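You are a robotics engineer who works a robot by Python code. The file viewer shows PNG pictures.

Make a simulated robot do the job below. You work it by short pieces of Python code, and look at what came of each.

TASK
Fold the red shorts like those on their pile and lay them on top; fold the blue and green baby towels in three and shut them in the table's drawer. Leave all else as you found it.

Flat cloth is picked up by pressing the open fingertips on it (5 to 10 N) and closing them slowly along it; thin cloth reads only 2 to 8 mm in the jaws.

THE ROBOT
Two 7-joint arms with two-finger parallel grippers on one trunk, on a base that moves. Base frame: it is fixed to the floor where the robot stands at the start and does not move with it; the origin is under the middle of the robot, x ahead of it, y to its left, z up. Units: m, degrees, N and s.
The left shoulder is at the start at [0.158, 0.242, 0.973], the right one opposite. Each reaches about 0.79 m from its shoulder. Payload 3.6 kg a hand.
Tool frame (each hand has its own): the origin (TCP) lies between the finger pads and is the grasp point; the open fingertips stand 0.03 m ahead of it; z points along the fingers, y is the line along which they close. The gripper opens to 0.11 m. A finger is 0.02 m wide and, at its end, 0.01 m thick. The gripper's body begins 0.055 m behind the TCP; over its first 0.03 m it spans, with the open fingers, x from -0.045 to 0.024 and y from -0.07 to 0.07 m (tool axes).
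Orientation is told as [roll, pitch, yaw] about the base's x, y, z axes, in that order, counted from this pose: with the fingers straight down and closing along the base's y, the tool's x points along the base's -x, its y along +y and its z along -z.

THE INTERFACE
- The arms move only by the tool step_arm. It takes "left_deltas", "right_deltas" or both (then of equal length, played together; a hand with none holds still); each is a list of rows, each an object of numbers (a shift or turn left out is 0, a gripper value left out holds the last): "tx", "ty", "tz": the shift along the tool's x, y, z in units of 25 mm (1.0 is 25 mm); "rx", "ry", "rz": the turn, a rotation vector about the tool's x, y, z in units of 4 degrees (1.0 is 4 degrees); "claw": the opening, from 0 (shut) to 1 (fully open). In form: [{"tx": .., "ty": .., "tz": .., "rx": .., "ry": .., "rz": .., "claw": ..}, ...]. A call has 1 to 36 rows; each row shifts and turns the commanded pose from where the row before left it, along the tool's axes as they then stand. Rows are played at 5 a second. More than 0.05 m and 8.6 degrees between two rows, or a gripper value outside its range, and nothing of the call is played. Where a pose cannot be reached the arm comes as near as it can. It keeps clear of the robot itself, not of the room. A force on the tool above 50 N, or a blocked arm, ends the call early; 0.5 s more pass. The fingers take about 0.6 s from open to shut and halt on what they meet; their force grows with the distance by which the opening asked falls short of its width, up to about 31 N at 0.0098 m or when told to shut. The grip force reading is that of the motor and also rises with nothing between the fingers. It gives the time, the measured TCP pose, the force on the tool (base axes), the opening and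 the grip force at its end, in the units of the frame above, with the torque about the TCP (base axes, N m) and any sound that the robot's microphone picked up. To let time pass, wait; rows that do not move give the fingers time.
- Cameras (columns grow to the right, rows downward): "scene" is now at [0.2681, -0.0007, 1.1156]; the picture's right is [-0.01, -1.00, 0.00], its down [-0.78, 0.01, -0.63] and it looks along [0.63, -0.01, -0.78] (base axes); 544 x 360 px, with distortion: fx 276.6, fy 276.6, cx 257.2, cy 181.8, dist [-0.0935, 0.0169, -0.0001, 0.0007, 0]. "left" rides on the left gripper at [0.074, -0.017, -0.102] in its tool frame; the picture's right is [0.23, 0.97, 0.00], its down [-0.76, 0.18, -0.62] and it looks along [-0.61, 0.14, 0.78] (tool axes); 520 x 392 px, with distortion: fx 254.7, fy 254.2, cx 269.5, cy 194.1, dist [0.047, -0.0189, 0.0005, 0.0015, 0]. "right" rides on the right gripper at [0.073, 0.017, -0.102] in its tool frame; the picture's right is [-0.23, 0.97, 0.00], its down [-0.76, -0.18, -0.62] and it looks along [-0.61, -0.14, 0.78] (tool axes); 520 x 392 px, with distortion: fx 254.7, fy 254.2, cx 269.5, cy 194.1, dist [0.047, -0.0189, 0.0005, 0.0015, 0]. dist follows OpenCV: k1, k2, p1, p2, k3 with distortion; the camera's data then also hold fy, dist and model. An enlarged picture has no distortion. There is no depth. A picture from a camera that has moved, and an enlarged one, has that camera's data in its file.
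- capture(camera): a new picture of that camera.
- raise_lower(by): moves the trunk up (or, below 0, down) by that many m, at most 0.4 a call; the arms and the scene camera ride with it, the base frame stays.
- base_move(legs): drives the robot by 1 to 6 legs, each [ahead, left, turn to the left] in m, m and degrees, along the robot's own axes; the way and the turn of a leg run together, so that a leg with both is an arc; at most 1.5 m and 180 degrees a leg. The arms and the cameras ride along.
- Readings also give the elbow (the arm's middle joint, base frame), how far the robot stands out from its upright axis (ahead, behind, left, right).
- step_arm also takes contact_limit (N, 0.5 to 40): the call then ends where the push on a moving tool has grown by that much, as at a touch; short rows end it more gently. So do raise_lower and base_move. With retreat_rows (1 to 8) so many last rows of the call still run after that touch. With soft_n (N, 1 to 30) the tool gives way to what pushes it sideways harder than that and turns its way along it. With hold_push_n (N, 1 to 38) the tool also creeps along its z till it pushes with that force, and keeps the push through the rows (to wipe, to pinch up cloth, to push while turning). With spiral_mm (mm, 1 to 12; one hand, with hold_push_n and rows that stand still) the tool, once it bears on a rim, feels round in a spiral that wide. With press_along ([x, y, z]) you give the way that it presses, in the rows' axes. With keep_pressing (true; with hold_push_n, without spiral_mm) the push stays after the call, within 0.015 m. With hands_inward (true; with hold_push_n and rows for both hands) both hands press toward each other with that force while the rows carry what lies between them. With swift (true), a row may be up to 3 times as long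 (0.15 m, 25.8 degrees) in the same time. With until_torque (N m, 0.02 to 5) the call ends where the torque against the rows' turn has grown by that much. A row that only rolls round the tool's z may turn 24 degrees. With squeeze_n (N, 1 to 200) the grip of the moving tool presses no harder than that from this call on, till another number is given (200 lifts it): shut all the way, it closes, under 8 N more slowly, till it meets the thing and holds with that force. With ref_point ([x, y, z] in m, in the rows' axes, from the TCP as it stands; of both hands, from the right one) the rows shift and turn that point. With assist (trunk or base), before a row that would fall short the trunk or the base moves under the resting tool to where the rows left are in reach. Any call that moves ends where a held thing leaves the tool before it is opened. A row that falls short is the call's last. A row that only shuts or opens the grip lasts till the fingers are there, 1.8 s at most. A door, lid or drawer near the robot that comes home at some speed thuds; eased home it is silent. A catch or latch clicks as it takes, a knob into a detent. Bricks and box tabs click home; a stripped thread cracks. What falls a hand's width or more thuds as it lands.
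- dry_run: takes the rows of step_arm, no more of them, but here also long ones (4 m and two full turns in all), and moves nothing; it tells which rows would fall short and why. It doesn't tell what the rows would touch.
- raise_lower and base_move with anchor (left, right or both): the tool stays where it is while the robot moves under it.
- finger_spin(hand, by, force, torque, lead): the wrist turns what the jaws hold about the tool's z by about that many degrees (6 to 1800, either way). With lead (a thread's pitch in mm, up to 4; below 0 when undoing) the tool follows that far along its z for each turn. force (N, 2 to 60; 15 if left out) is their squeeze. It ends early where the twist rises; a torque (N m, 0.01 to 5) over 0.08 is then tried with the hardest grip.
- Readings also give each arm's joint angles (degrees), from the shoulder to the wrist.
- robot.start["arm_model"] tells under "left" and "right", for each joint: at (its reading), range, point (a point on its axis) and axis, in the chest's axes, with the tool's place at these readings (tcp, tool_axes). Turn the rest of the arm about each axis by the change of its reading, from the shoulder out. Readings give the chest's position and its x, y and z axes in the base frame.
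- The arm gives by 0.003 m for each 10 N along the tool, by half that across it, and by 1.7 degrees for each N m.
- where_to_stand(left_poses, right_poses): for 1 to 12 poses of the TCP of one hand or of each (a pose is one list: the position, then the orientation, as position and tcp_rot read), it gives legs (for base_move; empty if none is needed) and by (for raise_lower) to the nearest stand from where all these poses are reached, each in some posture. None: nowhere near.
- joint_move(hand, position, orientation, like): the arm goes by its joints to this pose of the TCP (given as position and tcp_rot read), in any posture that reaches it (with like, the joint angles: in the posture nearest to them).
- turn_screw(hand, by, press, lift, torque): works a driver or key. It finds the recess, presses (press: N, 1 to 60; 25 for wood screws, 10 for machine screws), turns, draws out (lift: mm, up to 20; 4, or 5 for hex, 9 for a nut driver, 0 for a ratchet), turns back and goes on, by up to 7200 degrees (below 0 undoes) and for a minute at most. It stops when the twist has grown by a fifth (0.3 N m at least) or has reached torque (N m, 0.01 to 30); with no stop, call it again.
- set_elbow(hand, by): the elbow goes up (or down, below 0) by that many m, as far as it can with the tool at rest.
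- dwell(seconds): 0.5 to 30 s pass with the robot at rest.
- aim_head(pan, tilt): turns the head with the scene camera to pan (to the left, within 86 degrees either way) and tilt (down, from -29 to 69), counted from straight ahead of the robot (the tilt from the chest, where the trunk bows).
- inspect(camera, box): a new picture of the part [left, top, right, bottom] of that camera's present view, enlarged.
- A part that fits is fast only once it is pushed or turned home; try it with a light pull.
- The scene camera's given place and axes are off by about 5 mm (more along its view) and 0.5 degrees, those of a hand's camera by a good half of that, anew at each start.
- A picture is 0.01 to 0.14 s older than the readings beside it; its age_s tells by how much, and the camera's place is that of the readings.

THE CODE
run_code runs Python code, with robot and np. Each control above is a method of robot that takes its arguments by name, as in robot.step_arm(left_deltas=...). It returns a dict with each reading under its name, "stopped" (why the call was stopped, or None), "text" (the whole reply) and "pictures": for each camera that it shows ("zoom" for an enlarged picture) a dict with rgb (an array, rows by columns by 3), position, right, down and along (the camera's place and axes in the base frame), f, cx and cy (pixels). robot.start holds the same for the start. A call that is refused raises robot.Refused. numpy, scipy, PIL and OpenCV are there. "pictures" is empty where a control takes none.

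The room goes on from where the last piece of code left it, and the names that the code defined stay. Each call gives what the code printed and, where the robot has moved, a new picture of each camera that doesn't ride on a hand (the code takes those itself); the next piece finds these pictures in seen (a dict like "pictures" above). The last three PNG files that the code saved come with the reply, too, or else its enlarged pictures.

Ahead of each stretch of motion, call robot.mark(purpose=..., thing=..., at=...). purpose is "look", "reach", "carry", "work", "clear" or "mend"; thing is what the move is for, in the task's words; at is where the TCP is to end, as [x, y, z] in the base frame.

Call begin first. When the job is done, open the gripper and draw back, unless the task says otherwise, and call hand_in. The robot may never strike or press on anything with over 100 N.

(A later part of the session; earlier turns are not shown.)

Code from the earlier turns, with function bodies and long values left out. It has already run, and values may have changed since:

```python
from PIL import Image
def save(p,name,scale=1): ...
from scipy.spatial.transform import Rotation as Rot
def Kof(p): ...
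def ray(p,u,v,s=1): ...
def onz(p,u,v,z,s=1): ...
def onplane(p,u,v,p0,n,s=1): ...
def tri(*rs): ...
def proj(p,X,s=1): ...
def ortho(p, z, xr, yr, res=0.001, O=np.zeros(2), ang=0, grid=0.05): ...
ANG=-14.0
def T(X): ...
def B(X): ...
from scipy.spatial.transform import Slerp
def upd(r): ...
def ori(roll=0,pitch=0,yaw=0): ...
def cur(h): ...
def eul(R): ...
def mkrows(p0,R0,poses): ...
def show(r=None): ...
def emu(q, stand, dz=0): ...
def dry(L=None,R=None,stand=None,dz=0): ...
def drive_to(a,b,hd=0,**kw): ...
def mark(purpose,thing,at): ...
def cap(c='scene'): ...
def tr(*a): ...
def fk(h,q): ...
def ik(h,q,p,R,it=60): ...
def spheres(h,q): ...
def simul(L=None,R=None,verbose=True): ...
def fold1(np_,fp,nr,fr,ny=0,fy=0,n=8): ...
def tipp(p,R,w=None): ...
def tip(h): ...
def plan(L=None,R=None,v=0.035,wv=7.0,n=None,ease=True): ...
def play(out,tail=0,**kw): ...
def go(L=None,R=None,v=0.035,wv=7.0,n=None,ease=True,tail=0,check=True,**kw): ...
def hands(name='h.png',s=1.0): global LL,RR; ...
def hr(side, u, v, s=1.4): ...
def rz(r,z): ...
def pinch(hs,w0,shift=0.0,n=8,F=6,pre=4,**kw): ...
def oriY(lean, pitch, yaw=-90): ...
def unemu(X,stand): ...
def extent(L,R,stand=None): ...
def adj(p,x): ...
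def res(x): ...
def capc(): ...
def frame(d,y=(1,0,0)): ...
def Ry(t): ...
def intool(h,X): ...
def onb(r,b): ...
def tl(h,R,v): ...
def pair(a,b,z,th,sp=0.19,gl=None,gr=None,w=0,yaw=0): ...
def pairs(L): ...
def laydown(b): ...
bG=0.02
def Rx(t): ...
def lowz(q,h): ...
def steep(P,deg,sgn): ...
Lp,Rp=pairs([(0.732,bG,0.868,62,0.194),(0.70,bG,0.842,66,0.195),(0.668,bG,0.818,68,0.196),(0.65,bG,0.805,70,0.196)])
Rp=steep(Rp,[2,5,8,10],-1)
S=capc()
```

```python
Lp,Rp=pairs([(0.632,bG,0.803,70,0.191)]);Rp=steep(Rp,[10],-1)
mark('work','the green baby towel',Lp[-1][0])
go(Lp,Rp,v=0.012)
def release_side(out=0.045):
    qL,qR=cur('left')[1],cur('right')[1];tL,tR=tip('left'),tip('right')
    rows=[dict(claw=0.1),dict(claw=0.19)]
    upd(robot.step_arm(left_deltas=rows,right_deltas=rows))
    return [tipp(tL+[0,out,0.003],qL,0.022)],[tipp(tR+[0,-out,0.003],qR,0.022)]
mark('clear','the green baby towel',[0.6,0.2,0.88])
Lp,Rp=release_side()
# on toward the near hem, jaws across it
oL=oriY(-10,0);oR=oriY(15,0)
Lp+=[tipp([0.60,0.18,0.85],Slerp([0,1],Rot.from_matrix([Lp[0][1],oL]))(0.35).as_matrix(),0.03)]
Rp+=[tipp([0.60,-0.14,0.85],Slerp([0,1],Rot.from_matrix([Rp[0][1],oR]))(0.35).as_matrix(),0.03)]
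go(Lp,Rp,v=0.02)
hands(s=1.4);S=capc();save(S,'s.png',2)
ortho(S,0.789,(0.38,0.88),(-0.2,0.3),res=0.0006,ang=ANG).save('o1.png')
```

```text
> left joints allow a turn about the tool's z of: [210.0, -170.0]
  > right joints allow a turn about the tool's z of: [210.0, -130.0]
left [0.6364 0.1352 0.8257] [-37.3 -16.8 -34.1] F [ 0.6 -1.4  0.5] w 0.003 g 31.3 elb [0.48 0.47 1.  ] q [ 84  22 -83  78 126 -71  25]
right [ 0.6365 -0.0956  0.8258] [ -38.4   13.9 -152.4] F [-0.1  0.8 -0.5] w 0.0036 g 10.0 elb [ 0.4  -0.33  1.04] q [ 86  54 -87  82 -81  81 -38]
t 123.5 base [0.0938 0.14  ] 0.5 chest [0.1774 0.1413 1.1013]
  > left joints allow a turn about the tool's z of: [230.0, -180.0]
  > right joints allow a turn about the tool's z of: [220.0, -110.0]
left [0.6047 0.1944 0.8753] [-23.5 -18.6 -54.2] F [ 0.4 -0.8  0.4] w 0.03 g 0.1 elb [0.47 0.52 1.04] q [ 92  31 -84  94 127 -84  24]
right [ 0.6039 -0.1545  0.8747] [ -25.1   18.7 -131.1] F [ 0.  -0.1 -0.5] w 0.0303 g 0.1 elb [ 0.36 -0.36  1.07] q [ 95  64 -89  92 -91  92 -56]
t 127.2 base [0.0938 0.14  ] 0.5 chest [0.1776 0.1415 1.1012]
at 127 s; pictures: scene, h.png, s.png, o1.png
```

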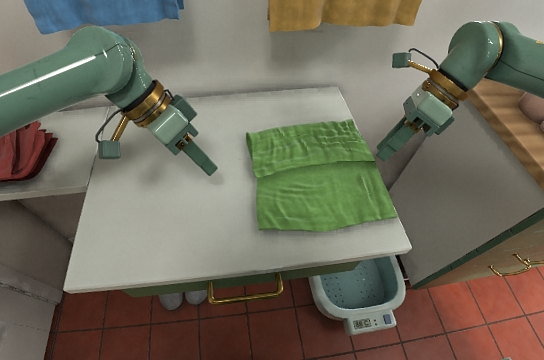

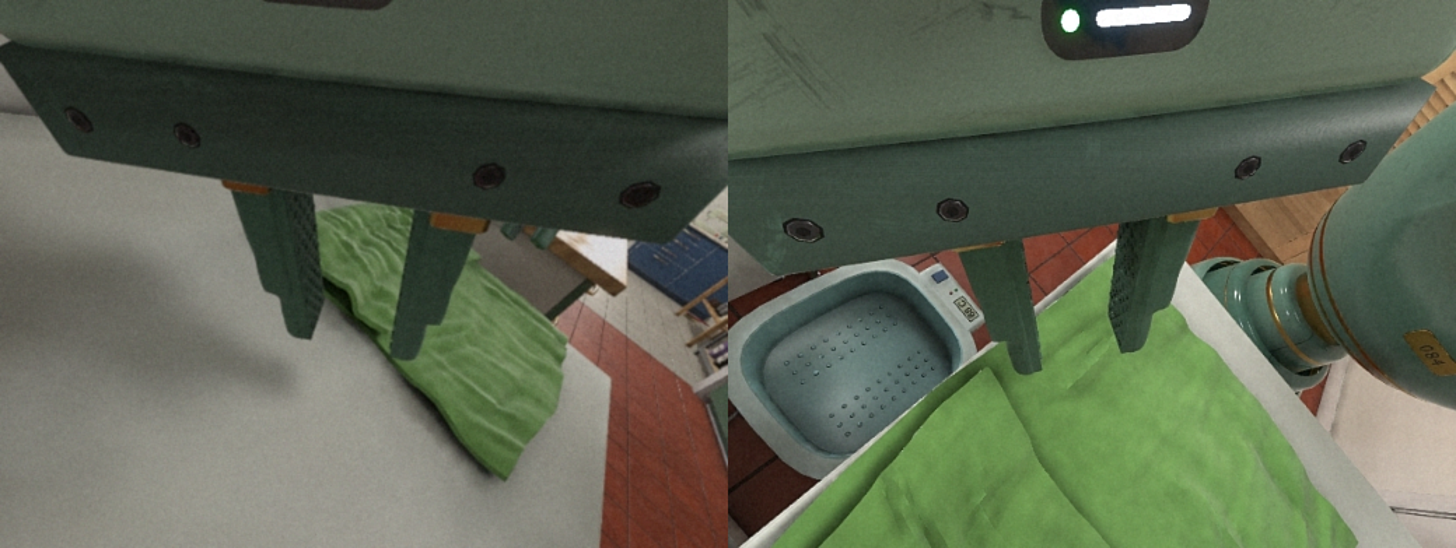

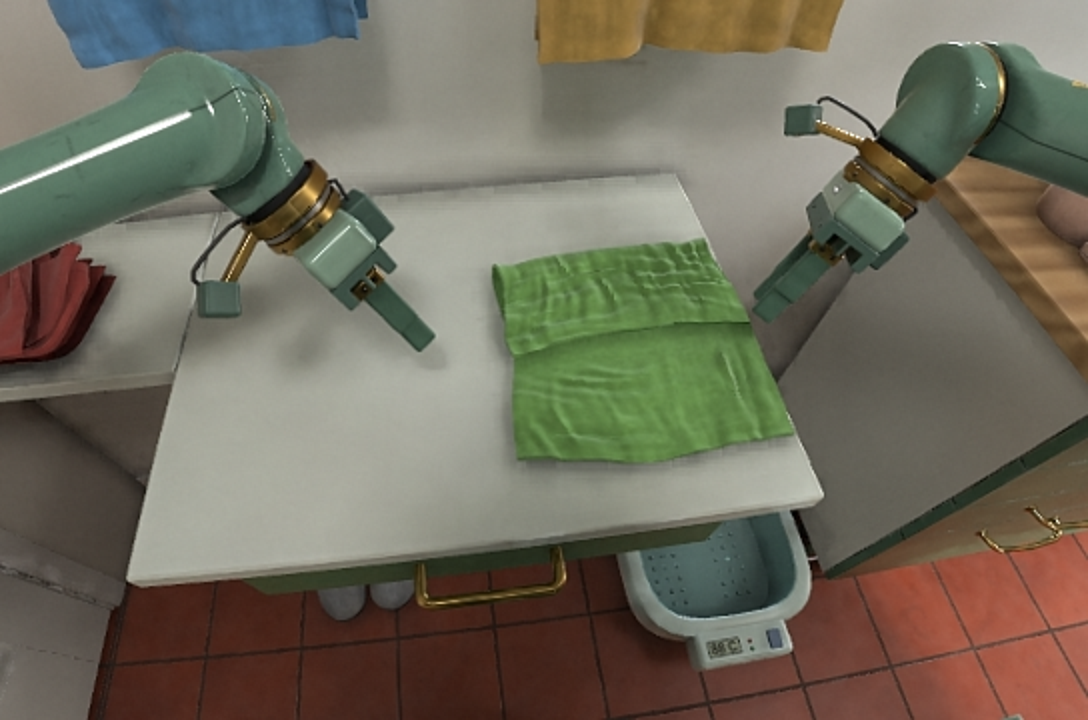

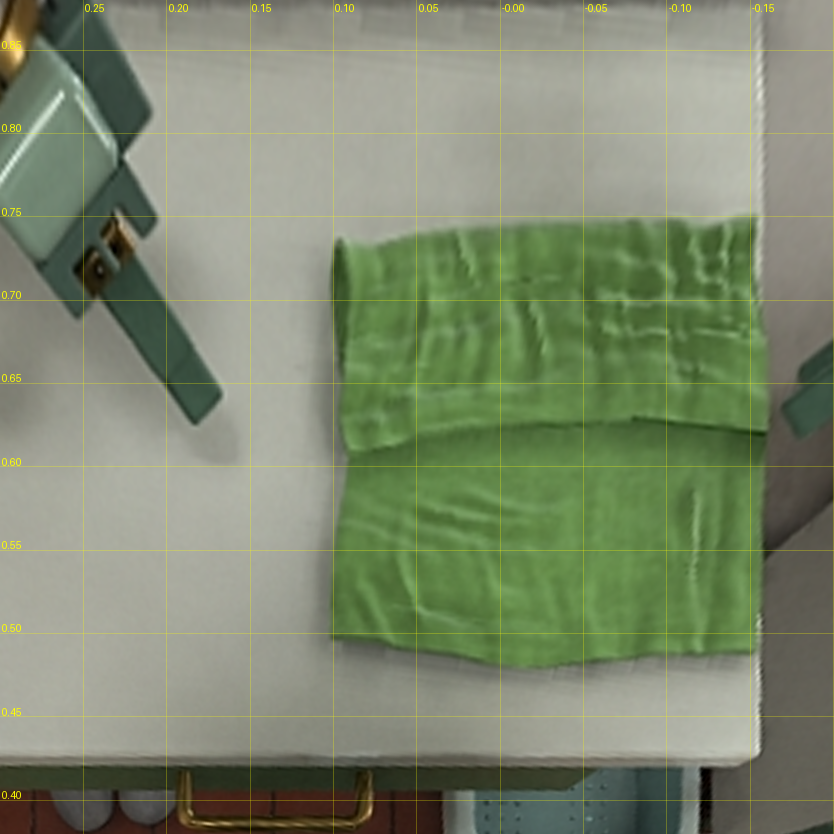

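```python
oL=oriY(-8,0);oR=oriY(8,0)
pL=np.array([0.508,0.077]);pR=np.array([0.502,-0.127])
Lp=[tipp([0.535,0.11,0.845],Slerp([0,1],Rot.from_matrix([cur('left')[1],oL]))(0.75).as_matrix(),0.034),tipp([*pL,0.803],oL,0.034)]
Rp=[tipp([0.53,-0.135,0.845],Slerp([0,1],Rot.from_matrix([cur('right')[1],oR]))(0.75).as_matrix(),0.034),tipp([*pR,0.806],oR,0.034)]
mark('reach','the green baby towel',[*pL,0.815])
go(Lp,Rp,wv=8)
hands(s=1.4)
print(rz(hr('l',0,0),0.785) if 0 else '')
o1=ortho(LL,0.786,(0.44,0.58),(0.0,0.16),res=0.0003,ang=ANG,grid=0.01);o2=ortho(RR,0.786,(0.44,0.58),(-0.2,-0.04),res=0.0003,ang=ANG,grid=0.01)
Image.fromarray(np.hstack([np.array(o1),np.array(o2)])).save('o1.png')
```

```text
> left joints allow a turn about the tool's z of: [210.0, -190.0]
  > right joints allow a turn about the tool's z of: [260.0, -120.0]
left [0.5081 0.0799 0.8333] [  0.2  -8.  -90.2] F [ 0.1 -0.2 -0.4] w 0.033 g 0.1 elb [0.5  0.39 1.06] q [ 97   7 -97 102 108 -90  32]
right [ 0.5014 -0.1322  0.8359] [  0.1   8.2 -89.9] F [ 0.  -0.1 -0.1] w 0.0333 g 0.0 elb [ 0.33 -0.39  1.08] q [  95   71  -96  128 -122   88  -59]
t 129.2 base [0.0938 0.14  ] 0.5 chest [0.1773 0.1413 1.1011]
at 129 s; pictures: scene, h.png, o1.png
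```

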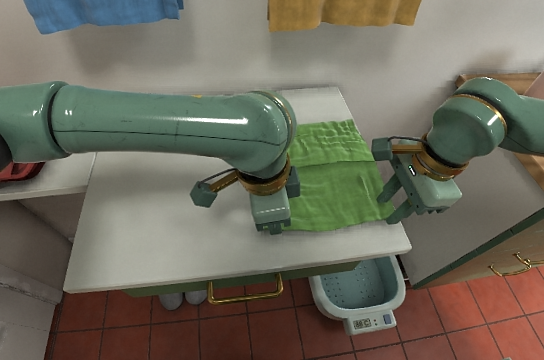

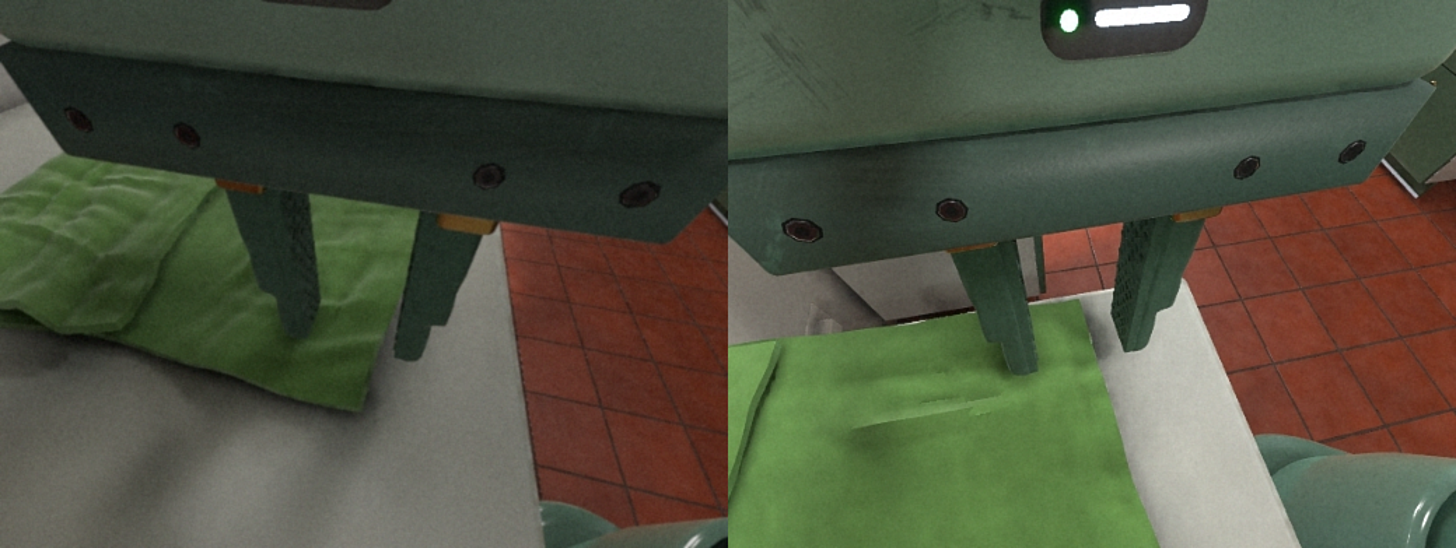

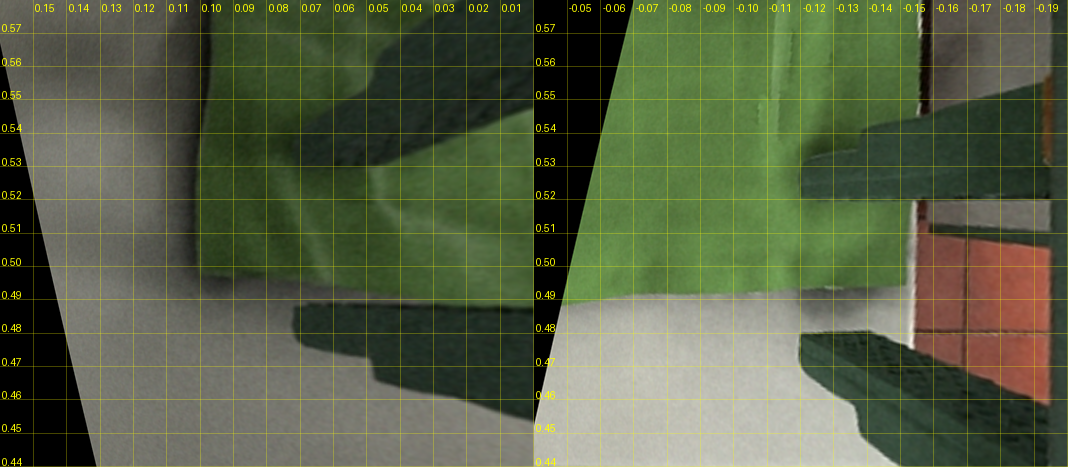

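```python
pL=np.array([0.510,0.078]);pR=np.array([0.507,-0.127])
mark('work','the green baby towel',[0.52,0.08,0.815])
go([tipp([*pL,0.789],oL)],[tipp([*pR,0.793],oR)],v=0.008)
pinch(['left','right'],0.034,0.011,n=7,F=6,pre=4)
print(tip('left'),tip('right'))
hands(s=1.4)
```

```text
> left joints allow a turn about the tool's z of: [210.0, -190.0]
  > right joints allow a turn about the tool's z of: [260.0, -120.0]
left [0.51   0.0834 0.8192] [  0.1  -8.1 -90.2] F [ 0.2 -0.3  0.5] w 0.033 g 0.0 elb [0.5  0.4  1.05] q [ 96   7 -98 101 106 -89  31]
right [ 0.5072 -0.1308  0.8227] [ -0.1   7.7 -90. ] F [-0.2 -0.   0. ] w 0.0333 g 0.1 elb [ 0.34 -0.38  1.07] q [  96   70  -99  126 -122   86  -58]
t 130.4 base [0.0938 0.14  ] 0.5 chest [0.1773 0.1413 1.1011]
  > left joints allow a turn about the tool's z of: [200.0, -150.0]
  > right joints allow a turn about the tool's z of: [240.0, -120.0]
left [0.5196 0.0816 0.8139] [ -0.1  -8.2 -90. ] F [-2.2 -0.8  6. ] w 0.0065 g 3.3 elb [0.5  0.39 1.04] q [ 95   7 -98  98 106 -89  28]
right [ 0.5174 -0.1297  0.8185] [ -0.3   7.8 -89.9] F [-2.1  0.5  6.1] w 0.0049 g 7.4 elb [ 0.34 -0.38  1.07] q [  96   68  -99  123 -122   85  -58]
t 133.1 base [0.0938 0.14  ] 0.5 chest [0.1764 0.1417 1.101 ]
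[0.5195 0.0773 0.7842] [ 0.5173 -0.1256  0.7888]
at 133 s; pictures: scene, h.png
```

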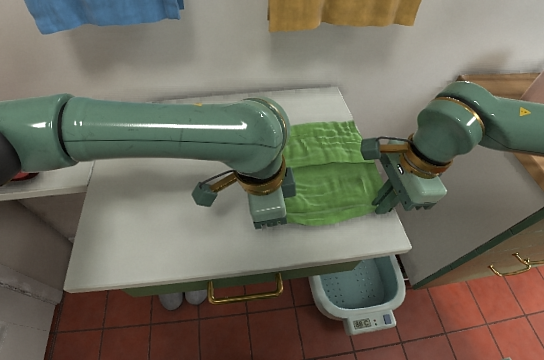

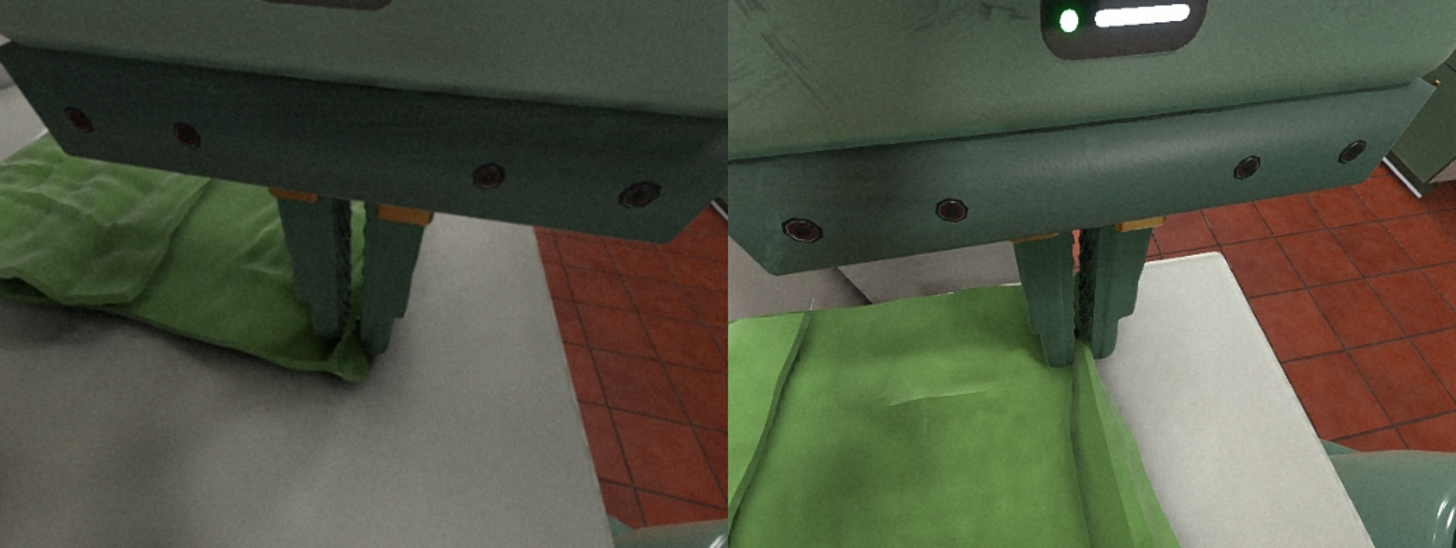

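```python
def arc2(a0,a1,bl,br,h=0.075,zend=0.801,pend=6):
    Lp=[];Rp=[]
    for u,hh in[(0.05,0.3),(0.22,0.75),(0.5,1.0),(0.78,0.72),(0.94,0.33),(1.0,0.0)]:
        z=0.785+(zend-0.785)*u+h*hh*(1-0.1*u);a=a0+(a1-a0)*u
        Lp.append(tipp([a,bl,z],oriY(-8-8*u,pend*u),0));Rp.append(tipp([a,br,z+0.004],oriY(8+8*u,pend*u),0))
    return Lp,Rp
Lp,Rp=arc2(0.519,0.708,0.0765,-0.1245)
extent(Lp[-1:],Rp[-1:])
mark('work','the green baby towel',Lp[-1][0])
go(Lp,Rp,v=0.016)
hands(s=1.4);S=capc();save(S,'s.png',2)
```

```text
left e0.000 bmax 0.44 amax 0.80 zmin 0.88 elb [0.49 0.29 1.04] [ 93 -12 -82  26 122 -96 -24]
  right e0.000 bmax -0.04 amax 0.80 zmin 0.88 elb [ 0.46 -0.27  1.07] [  98   39  -96   62 -100   94  -97]
  > left joints allow a turn about the tool's z of: [150.0, -200.0]
  > right joints allow a turn about the tool's z of: [270.0, -70.0]
left [0.7127 0.0849 0.8276] [ -6.  -15.6 -88.4] F [ 0.5 -0.6  0.9] w 0.0039 g 22.0 elb [0.49 0.29 1.04] q [ 92 -12 -81  27 120 -96 -24]
right [ 0.712  -0.1339  0.8322] [ -5.8  16.1 -91.7] F [-0.5  0.1  0.6] w 0.0051 g 7.8 elb [ 0.46 -0.27  1.06] q [  96   40  -94   62 -102   95  -97]
t 137.6 base [0.0938 0.14  ] 0.5 chest [0.1775 0.1414 1.1009]
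at 138 s; pictures: scene, h.png, s.png
```

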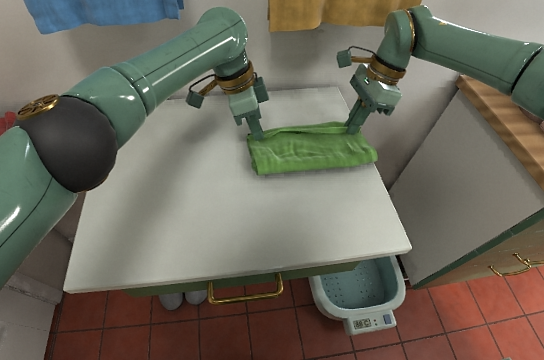

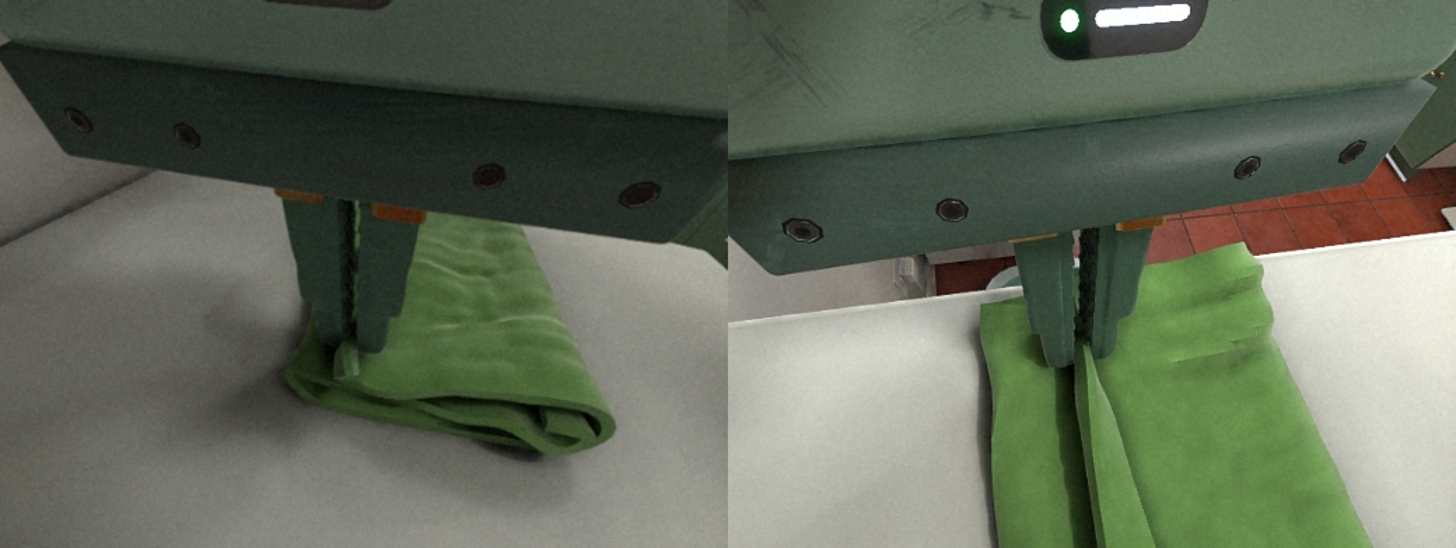

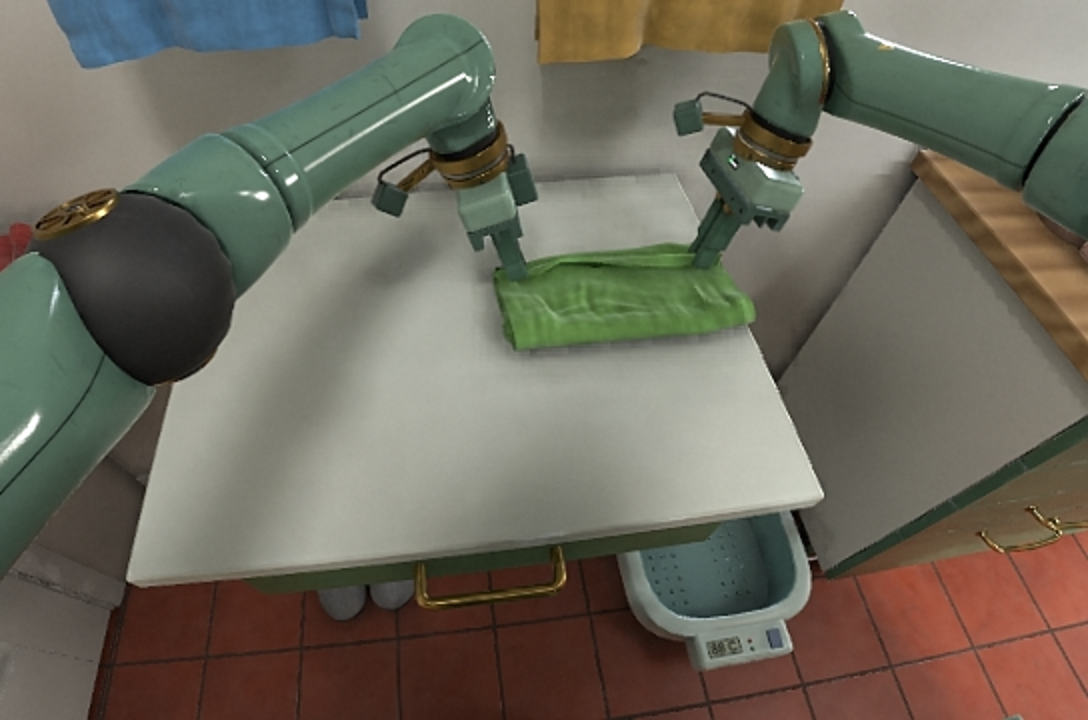

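```python
mark('clear','the green baby towel',[0.715,0.085,0.835])
Lp=[tipp([0.713,0.0765,0.804],oriY(-16,3),0.02),tipp([0.722,0.0765,0.806],oriY(-16,0),0.045)]
Rp=[tipp([0.713,-0.1245,0.808],oriY(16,3),0.02),tipp([0.722,-0.1245,0.809],oriY(16,0),0.045)]
go(Lp,Rp,n=4,tail=2)
hands(s=1.4)
```

```text
> left joints allow a turn about the tool's z of: [150.0, -200.0]
  > right joints allow a turn about the tool's z of: [270.0, -80.0]
left [0.7217 0.0844 0.8343] [ -0.2 -16.2 -90.1] F [ 0.2 -0.1  0.3] w 0.0454 g 0.1 elb [0.5  0.32 1.04] q [ 93  -8 -83  37 115 -90 -22]
right [ 0.722  -0.1329  0.8376] [ -0.1  15.8 -90.2] F [-0.3 -0.1 -0.2] w 0.045 g 0.1 elb [ 0.45 -0.28  1.06] q [  96   41  -92   66 -104   90  -94]
t 138.9 base [0.0938 0.14  ] 0.5 chest [0.1775 0.1412 1.1009]
at 139 s; pictures: scene, h.png
```

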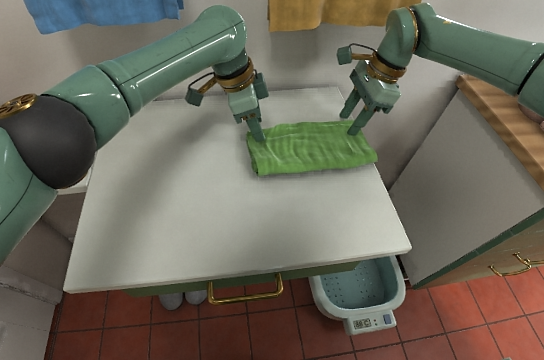

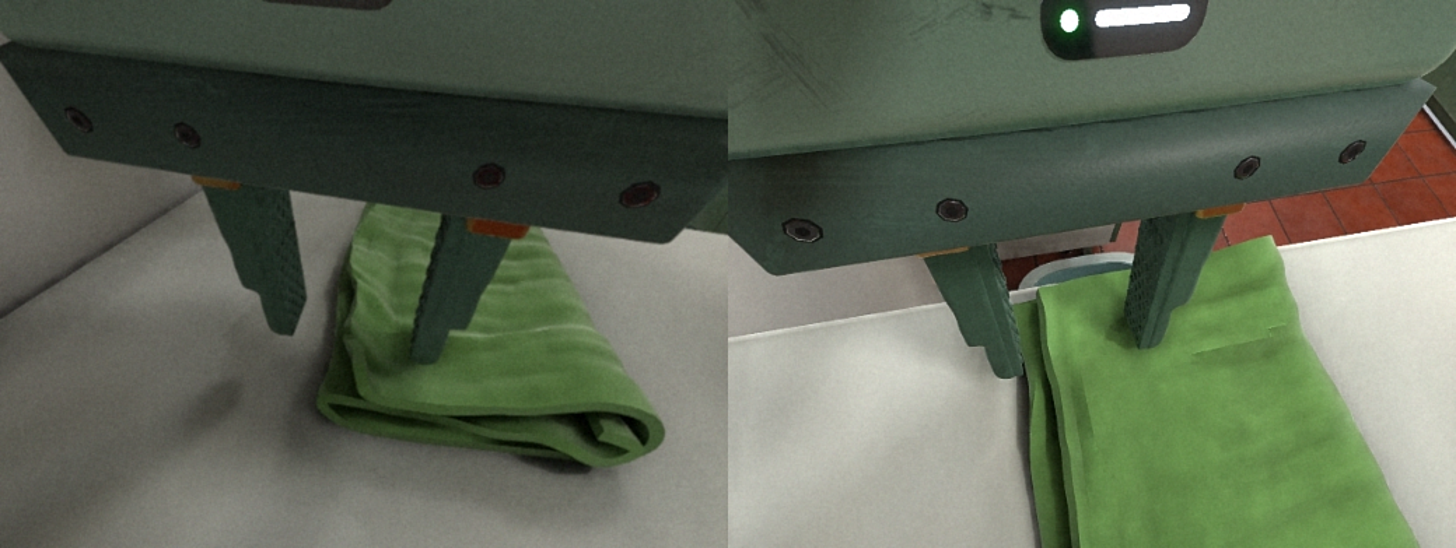

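```python
gL=frame([0.55,-0.76,-0.33]);gR=frame([0.55,0.76,-0.33])
eL=np.array([0.793,0.440,1.046]);eR=np.array([0.797,0.199,1.043])
def sl(h,R,u): return Slerp([0,1],Rot.from_matrix([cur(h)[1],R]))(u).as_matrix()
Lp=[tipp([0.705,0.10,0.85],sl('left',gL,0.08),0.046),tipp([0.67,0.38,0.98],sl('left',gL,0.7),0.046),tipp(eL-0.04*gL[:,2]-0.008*gL[:,1],gL,0.046)]
Rp=[tipp([0.705,-0.115,0.85],sl('right',gR,0.08),0.046),tipp([0.67,0.08,0.97],sl('right',gR,0.7),0.046),tipp(eR-0.04*gR[:,2]-0.008*gR[:,1],gR,0.046)]
extent(Lp,Rp);simul(Lp,Rp)
mark('reach','the blue baby towel',Lp[-1][0])
go(Lp,Rp,v=0.036)
upd(robot.aim_head(pan=12,tilt=42))
hands(s=1.4);S=capc();save(S,'s.png',2)
```

```text
left e0.000 bmax 0.45 amax 0.78 zmin 0.92 elb [0.5  0.39 1.05] [ 95   6 -82  62 115 -88 -10]
  left e0.000 bmax 0.72 amax 0.70 zmin 1.00 elb [0.33 0.66 1.06] [ 81  67 -59 104 129 -63 -32]
  left e0.000 bmax 0.70 amax 0.78 zmin 1.00 elb [0.36 0.64 1.05] [ 83  60 -51  74 146 -69 -49]
  right e0.000 bmax -0.05 amax 0.78 zmin 0.92 elb [ 0.43 -0.31  1.08] [  98   48  -89   77 -103   89  -87]
  right e0.000 bmax 0.09 amax 0.70 zmin 1.00 elb [ 0.42 -0.31  1.05] [  90   48  -72  112 -113   54  -26]
  right e0.000 bmax 0.18 amax 0.78 zmin 0.99 elb [ 0.48 -0.22  1.05] [  92   28  -67   91 -121   43  -15]
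0 [np.float64(0.0), np.float64(0.0)] gap 0.161 (25, 27) amax 0.78 0.78 [ 95   6 -82  62 115 -88 -10] [  98   48  -89   77 -103   89  -87]
1 [np.float64(0.0), np.float64(0.0)] gap 0.278 (30, 30) amax 0.70 0.70 [ 81  67 -59 104 129 -63 -32] [  90   48  -72  112 -113   54  -26]
2 [np.float64(0.0), np.float64(0.0)] gap 0.273 (30, 30) amax 0.78 0.78 [ 83  60 -51  74 146 -69 -49] [  92   28  -67   91 -121   43  -15]
  > left joints allow a turn about the tool's z of: [150.0, -230.0]
  > right joints allow a turn about the tool's z of: [230.0, -250.0]
left [0.7473 0.4895 1.0684] [ 32.6 -66.4 -89. ] F [ 0.3 -0.   1.1] w 0.0454 g 0.1 elb [0.36 0.64 1.06] q [ 85  60 -53  74 147 -68 -49]
right [0.752  0.1499 1.0651] [ 33.1  66.6 -90.2] F [-0.3 -0.3 -0.1] w 0.045 g 0.1 elb [ 0.48 -0.22  1.05] q [  92   28  -67   92 -121   43  -16]
t 143.0 base [0.0938 0.14  ] 0.5 chest [0.1778 0.1415 1.1004]
at 144 s; pictures: scene, h.png, s.png
```

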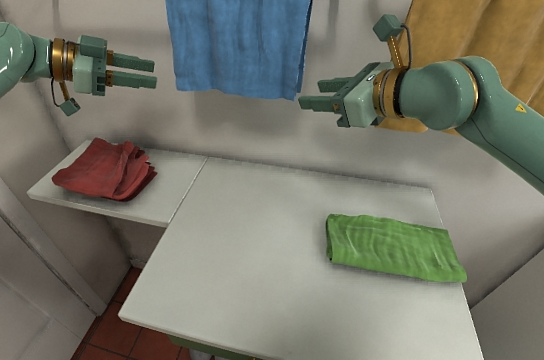

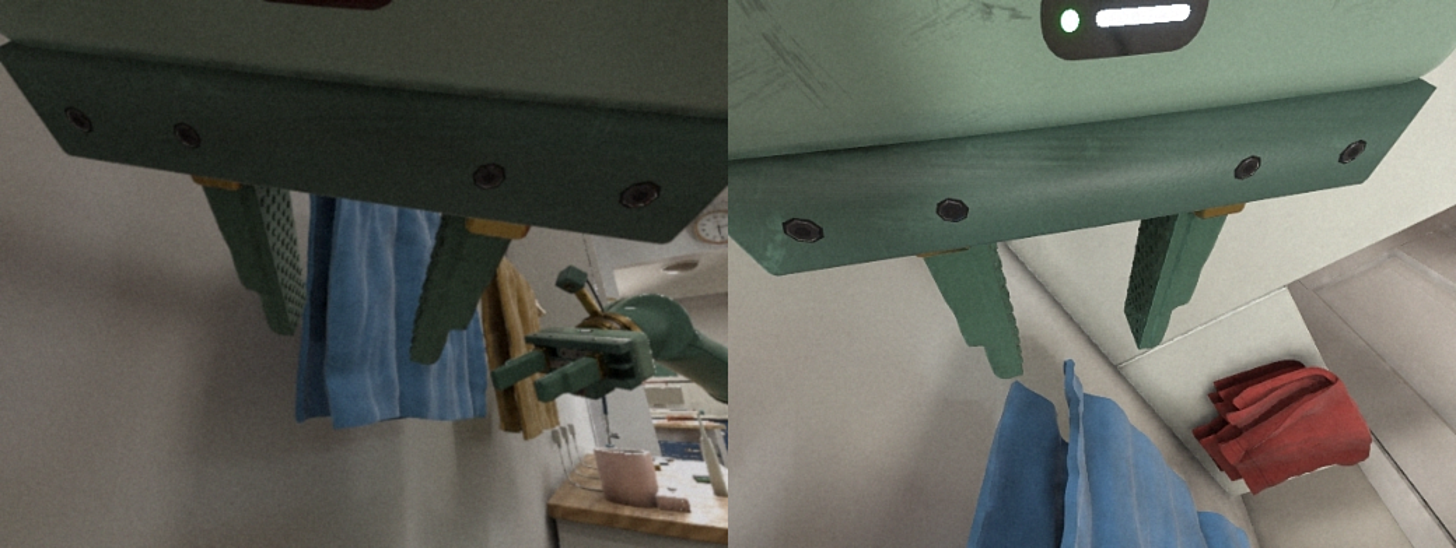

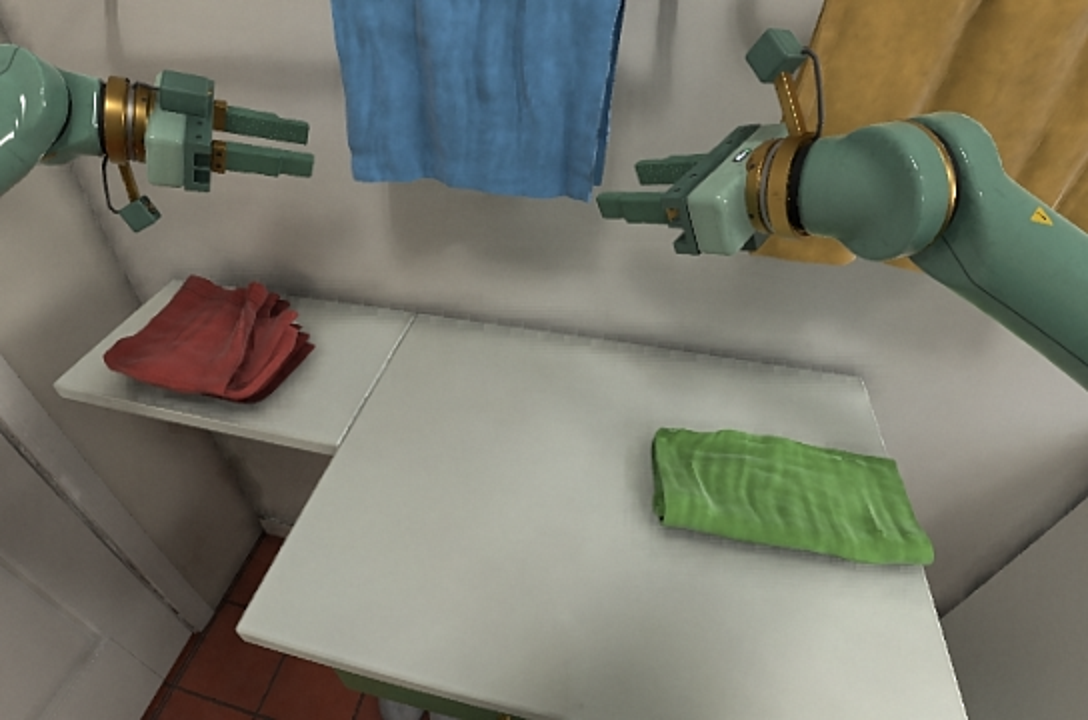

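```python
print('BL',tr(hr('l',333,427),ray(S,353,180,2)),'BR',tr(hr('r',1069,361),ray(S,589,200,2)),'BRb',tr(hr('r',1017,381),ray(S,601,184,2)))
for h,s,bs,pts in[('left','l',(0.437,0.445),dict(f0=(333,427),f1=(324,375),f2=(326,325),b0=(296,420),b1=(300,360))),('right','r',(0.196,0.203),dict(f0=(1067,361),f1=(1068,410),f2=(1065,450),b0=(1017,381),b1=(1000,420)))]:
    for b in bs:
        for n,(u,v) in pts.items():
            X=onb(hr(s,u,v),b);print(h,b,n,X,intool(h,X))
```

```text
BL (array([0.792 , 0.441 , 1.0187]), [0.0, 0.0]) BR (array([0.797 , 0.2041, 1.0229]), [0.0052, 0.0052]) BRb (array([0.8269, 0.1962, 1.0271]), [0.0053, 0.0053])
left 0.437 f0 [0.7952 0.437  1.0184] [0.0242 0.0027 0.0538]
left 0.437 f1 [0.8017 0.437  1.0434] [0.0013 0.0136 0.0489]
left 0.437 f2 [0.801 0.437 1.07 ] [-0.0231  0.0188  0.0395]
left 0.437 b0 [0.8205 0.437  1.0209] [0.0217 0.0244 0.0669]
left 0.437 b1 [0.8195 0.437  1.0522] [-0.007   0.0304  0.0558]
left 0.445 f0 [0.7888 0.445  1.0191] [0.0268 0.0017 0.0439]
left 0.445 f1 [0.795  0.445  1.0427] [0.0051 0.0119 0.0393]
left 0.445 f2 [0.7943 0.445  1.068 ] [-0.018   0.0168  0.0304]
left 0.445 b0 [0.8128 0.445  1.0215] [0.0244 0.0222 0.0564]
left 0.445 b1 [0.8119 0.445  1.0511] [-0.0027  0.0278  0.0458]
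right 0.196 f0 [0.7907 0.196  1.0401] [-0.0042  0.0039  0.0352]
right 0.196 f1 [0.789  0.196  1.0696] [0.0229 0.0089 0.0245]
right 0.196 f2 [0.7898 0.196  1.0872] [0.0391 0.0134 0.019 ]
right 0.196 b0 [0.8244 0.196  1.0355] [-0.0083  0.031   0.0553]
right 0.196 b1 [0.8312 0.196  1.0566] [0.011  0.0413 0.052 ]
right 0.203 f0 [0.7962 0.203  1.0313] [-0.0094  0.003   0.0465]
right 0.203 f1 [0.7944 0.203  1.0628] [0.0195 0.0084 0.035 ]
right 0.203 f2 [0.7953 0.203  1.0817] [0.0368 0.0132 0.0292]
right 0.203 b0 [0.8322 0.203  1.0264] [-0.0139  0.032   0.0679]
right 0.203 b1 [0.8395 0.203  1.0489] [0.0068 0.043  0.0644]
at 144 s; pictures: none, as the robot has not moved
```

```python
Lp=[tipp(tl('left',gL,v),gL) for v in[(0.002,0.0,0.044),(0.002,-0.005,0.056),(0.002,-0.007,0.073)]]
Rp=[tipp(tl('right',gR,v),gR) for v in[(0.003,-0.004,0.042),(0.003,-0.008,0.054),(0.003,-0.010,0.069)]]
mark('reach','the blue baby towel',Lp[-1][0])
go(Lp,Rp,v=0.010)
hands(s=1.4)
```

```text
> left joints allow a turn about the tool's z of: [140.0, -240.0]
  > right joints allow a turn about the tool's z of: [230.0, -260.0]
left [0.7821 0.431  1.0405] [ 33.9 -66.7 -90.2] F [0.7 0.1 1.4] w 0.0454 g 0.2 elb [0.4  0.62 1.04] q [ 84  52 -54  72 139 -61 -50]
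right [0.7814 0.2088 1.0423] [ 33.2  66.6 -90.1] F [-0.1 -0.4  0. ] w 0.045 g 0.1 elb [ 0.5  -0.16  1.04] q [  91   16  -68   78 -122   40  -18]
t 146.5 base [0.0938 0.14  ] 0.5 chest [0.1779 0.1416 1.1004]
at 147 s; pictures: scene, h.png
```

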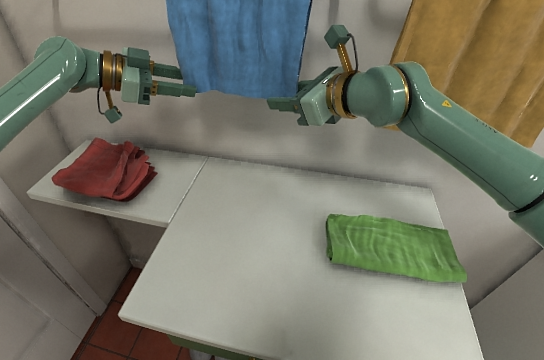

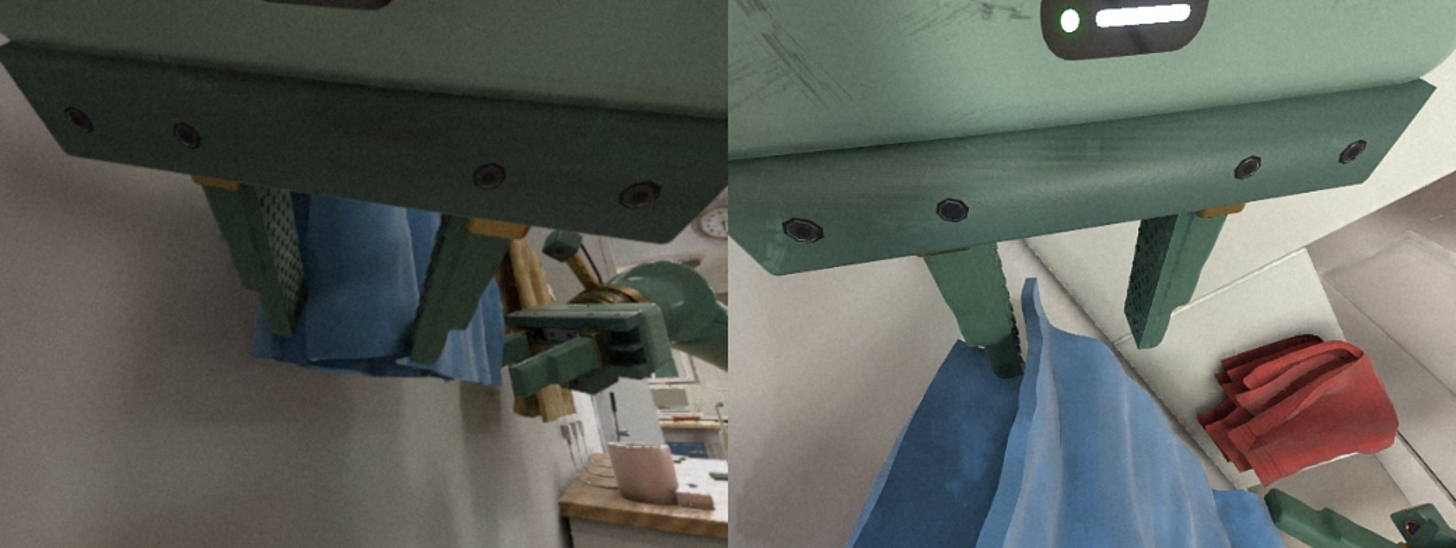

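```python
zl=robot.inspect(camera='left',box=[190,90,380,260])['pictures']['zoom']
im=np.clip(zl['rgb'][::-1,::-1].astype(float)*2.0,0,255).astype(np.uint8);Image.fromarray(im).resize((im.shape[1]*2,im.shape[0]*2),Image.BICUBIC).save('z1.png')
z=robot.inspect(camera='scene',box=[135,45,235,111])['pictures']['zoom'];save(z,'z2.png',2)
```

```text
at 147 s; pictures: z1.png, z2.png
```

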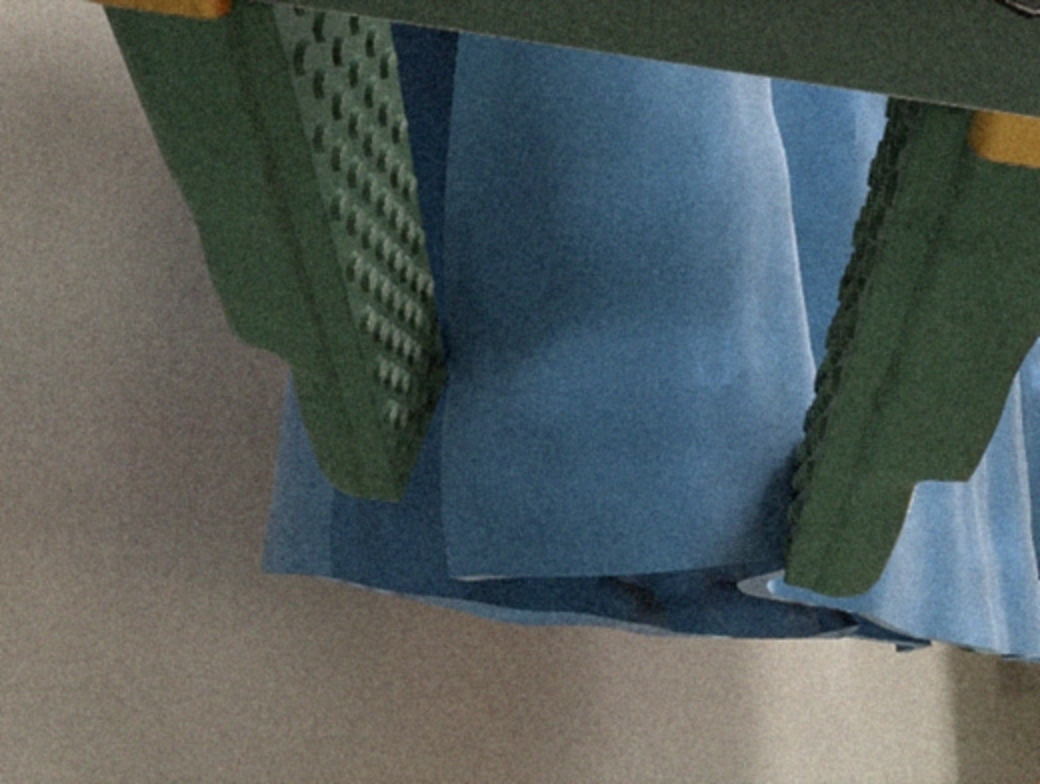

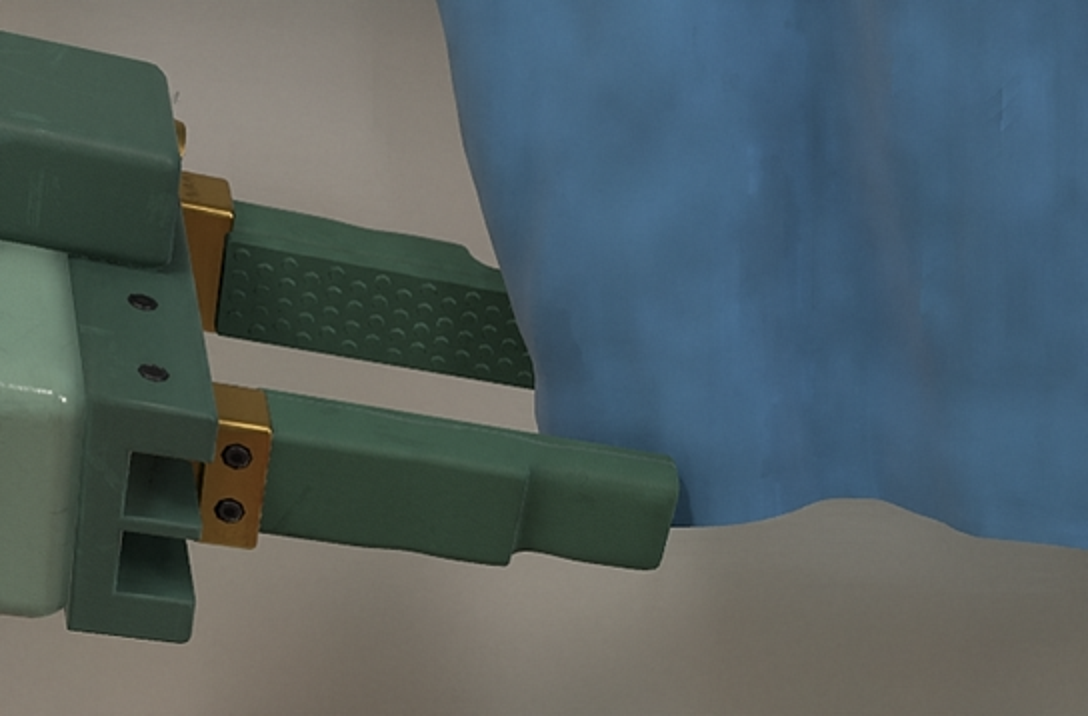

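```python
Lp=[tipp(tl('left',gL,(0,0.006,-0.024)),gL,0.054)]
mark('mend','the blue baby towel',Lp[-1][0])
go(Lp,None,v=0.010,tail=2)
def zl_(name='z1.png'):
    zl=robot.inspect(camera='left',box=[190,90,380,260])['pictures']['zoom']
    im=np.clip(zl['rgb'][::-1,::-1].astype(float)*2.0,0,255).astype(np.uint8);Image.fromarray(im).resize((im.shape[1]*2,im.shape[0]*2),Image.BICUBIC).save(name)
zl_();z=robot.inspect(camera='scene',box=[135,45,235,111])['pictures']['zoom'];save(z,'z2.png',2)
```

```text
> left joints allow a turn about the tool's z of: [140.0, -230.0]
left [0.7733 0.4528 1.0498] [ 33.8 -66.7 -90. ] F [ 0.4 -0.   1.4] w 0.0526 g 0.1 elb [0.39 0.62 1.04] q [ 84  54 -53  72 141 -64 -50]
right [0.7812 0.2086 1.0423] [ 33.2  66.6 -90.2] F [-0.1 -0.5 -0.1] w 0.045 g 0.1 elb [ 0.5  -0.16  1.04] q [  91   16  -68   78 -122   40  -18]
t 148.2 base [0.0938 0.14  ] 0.5 chest [0.1778 0.1416 1.1004]
at 150 s; pictures: scene, z1.png, z2.png
```

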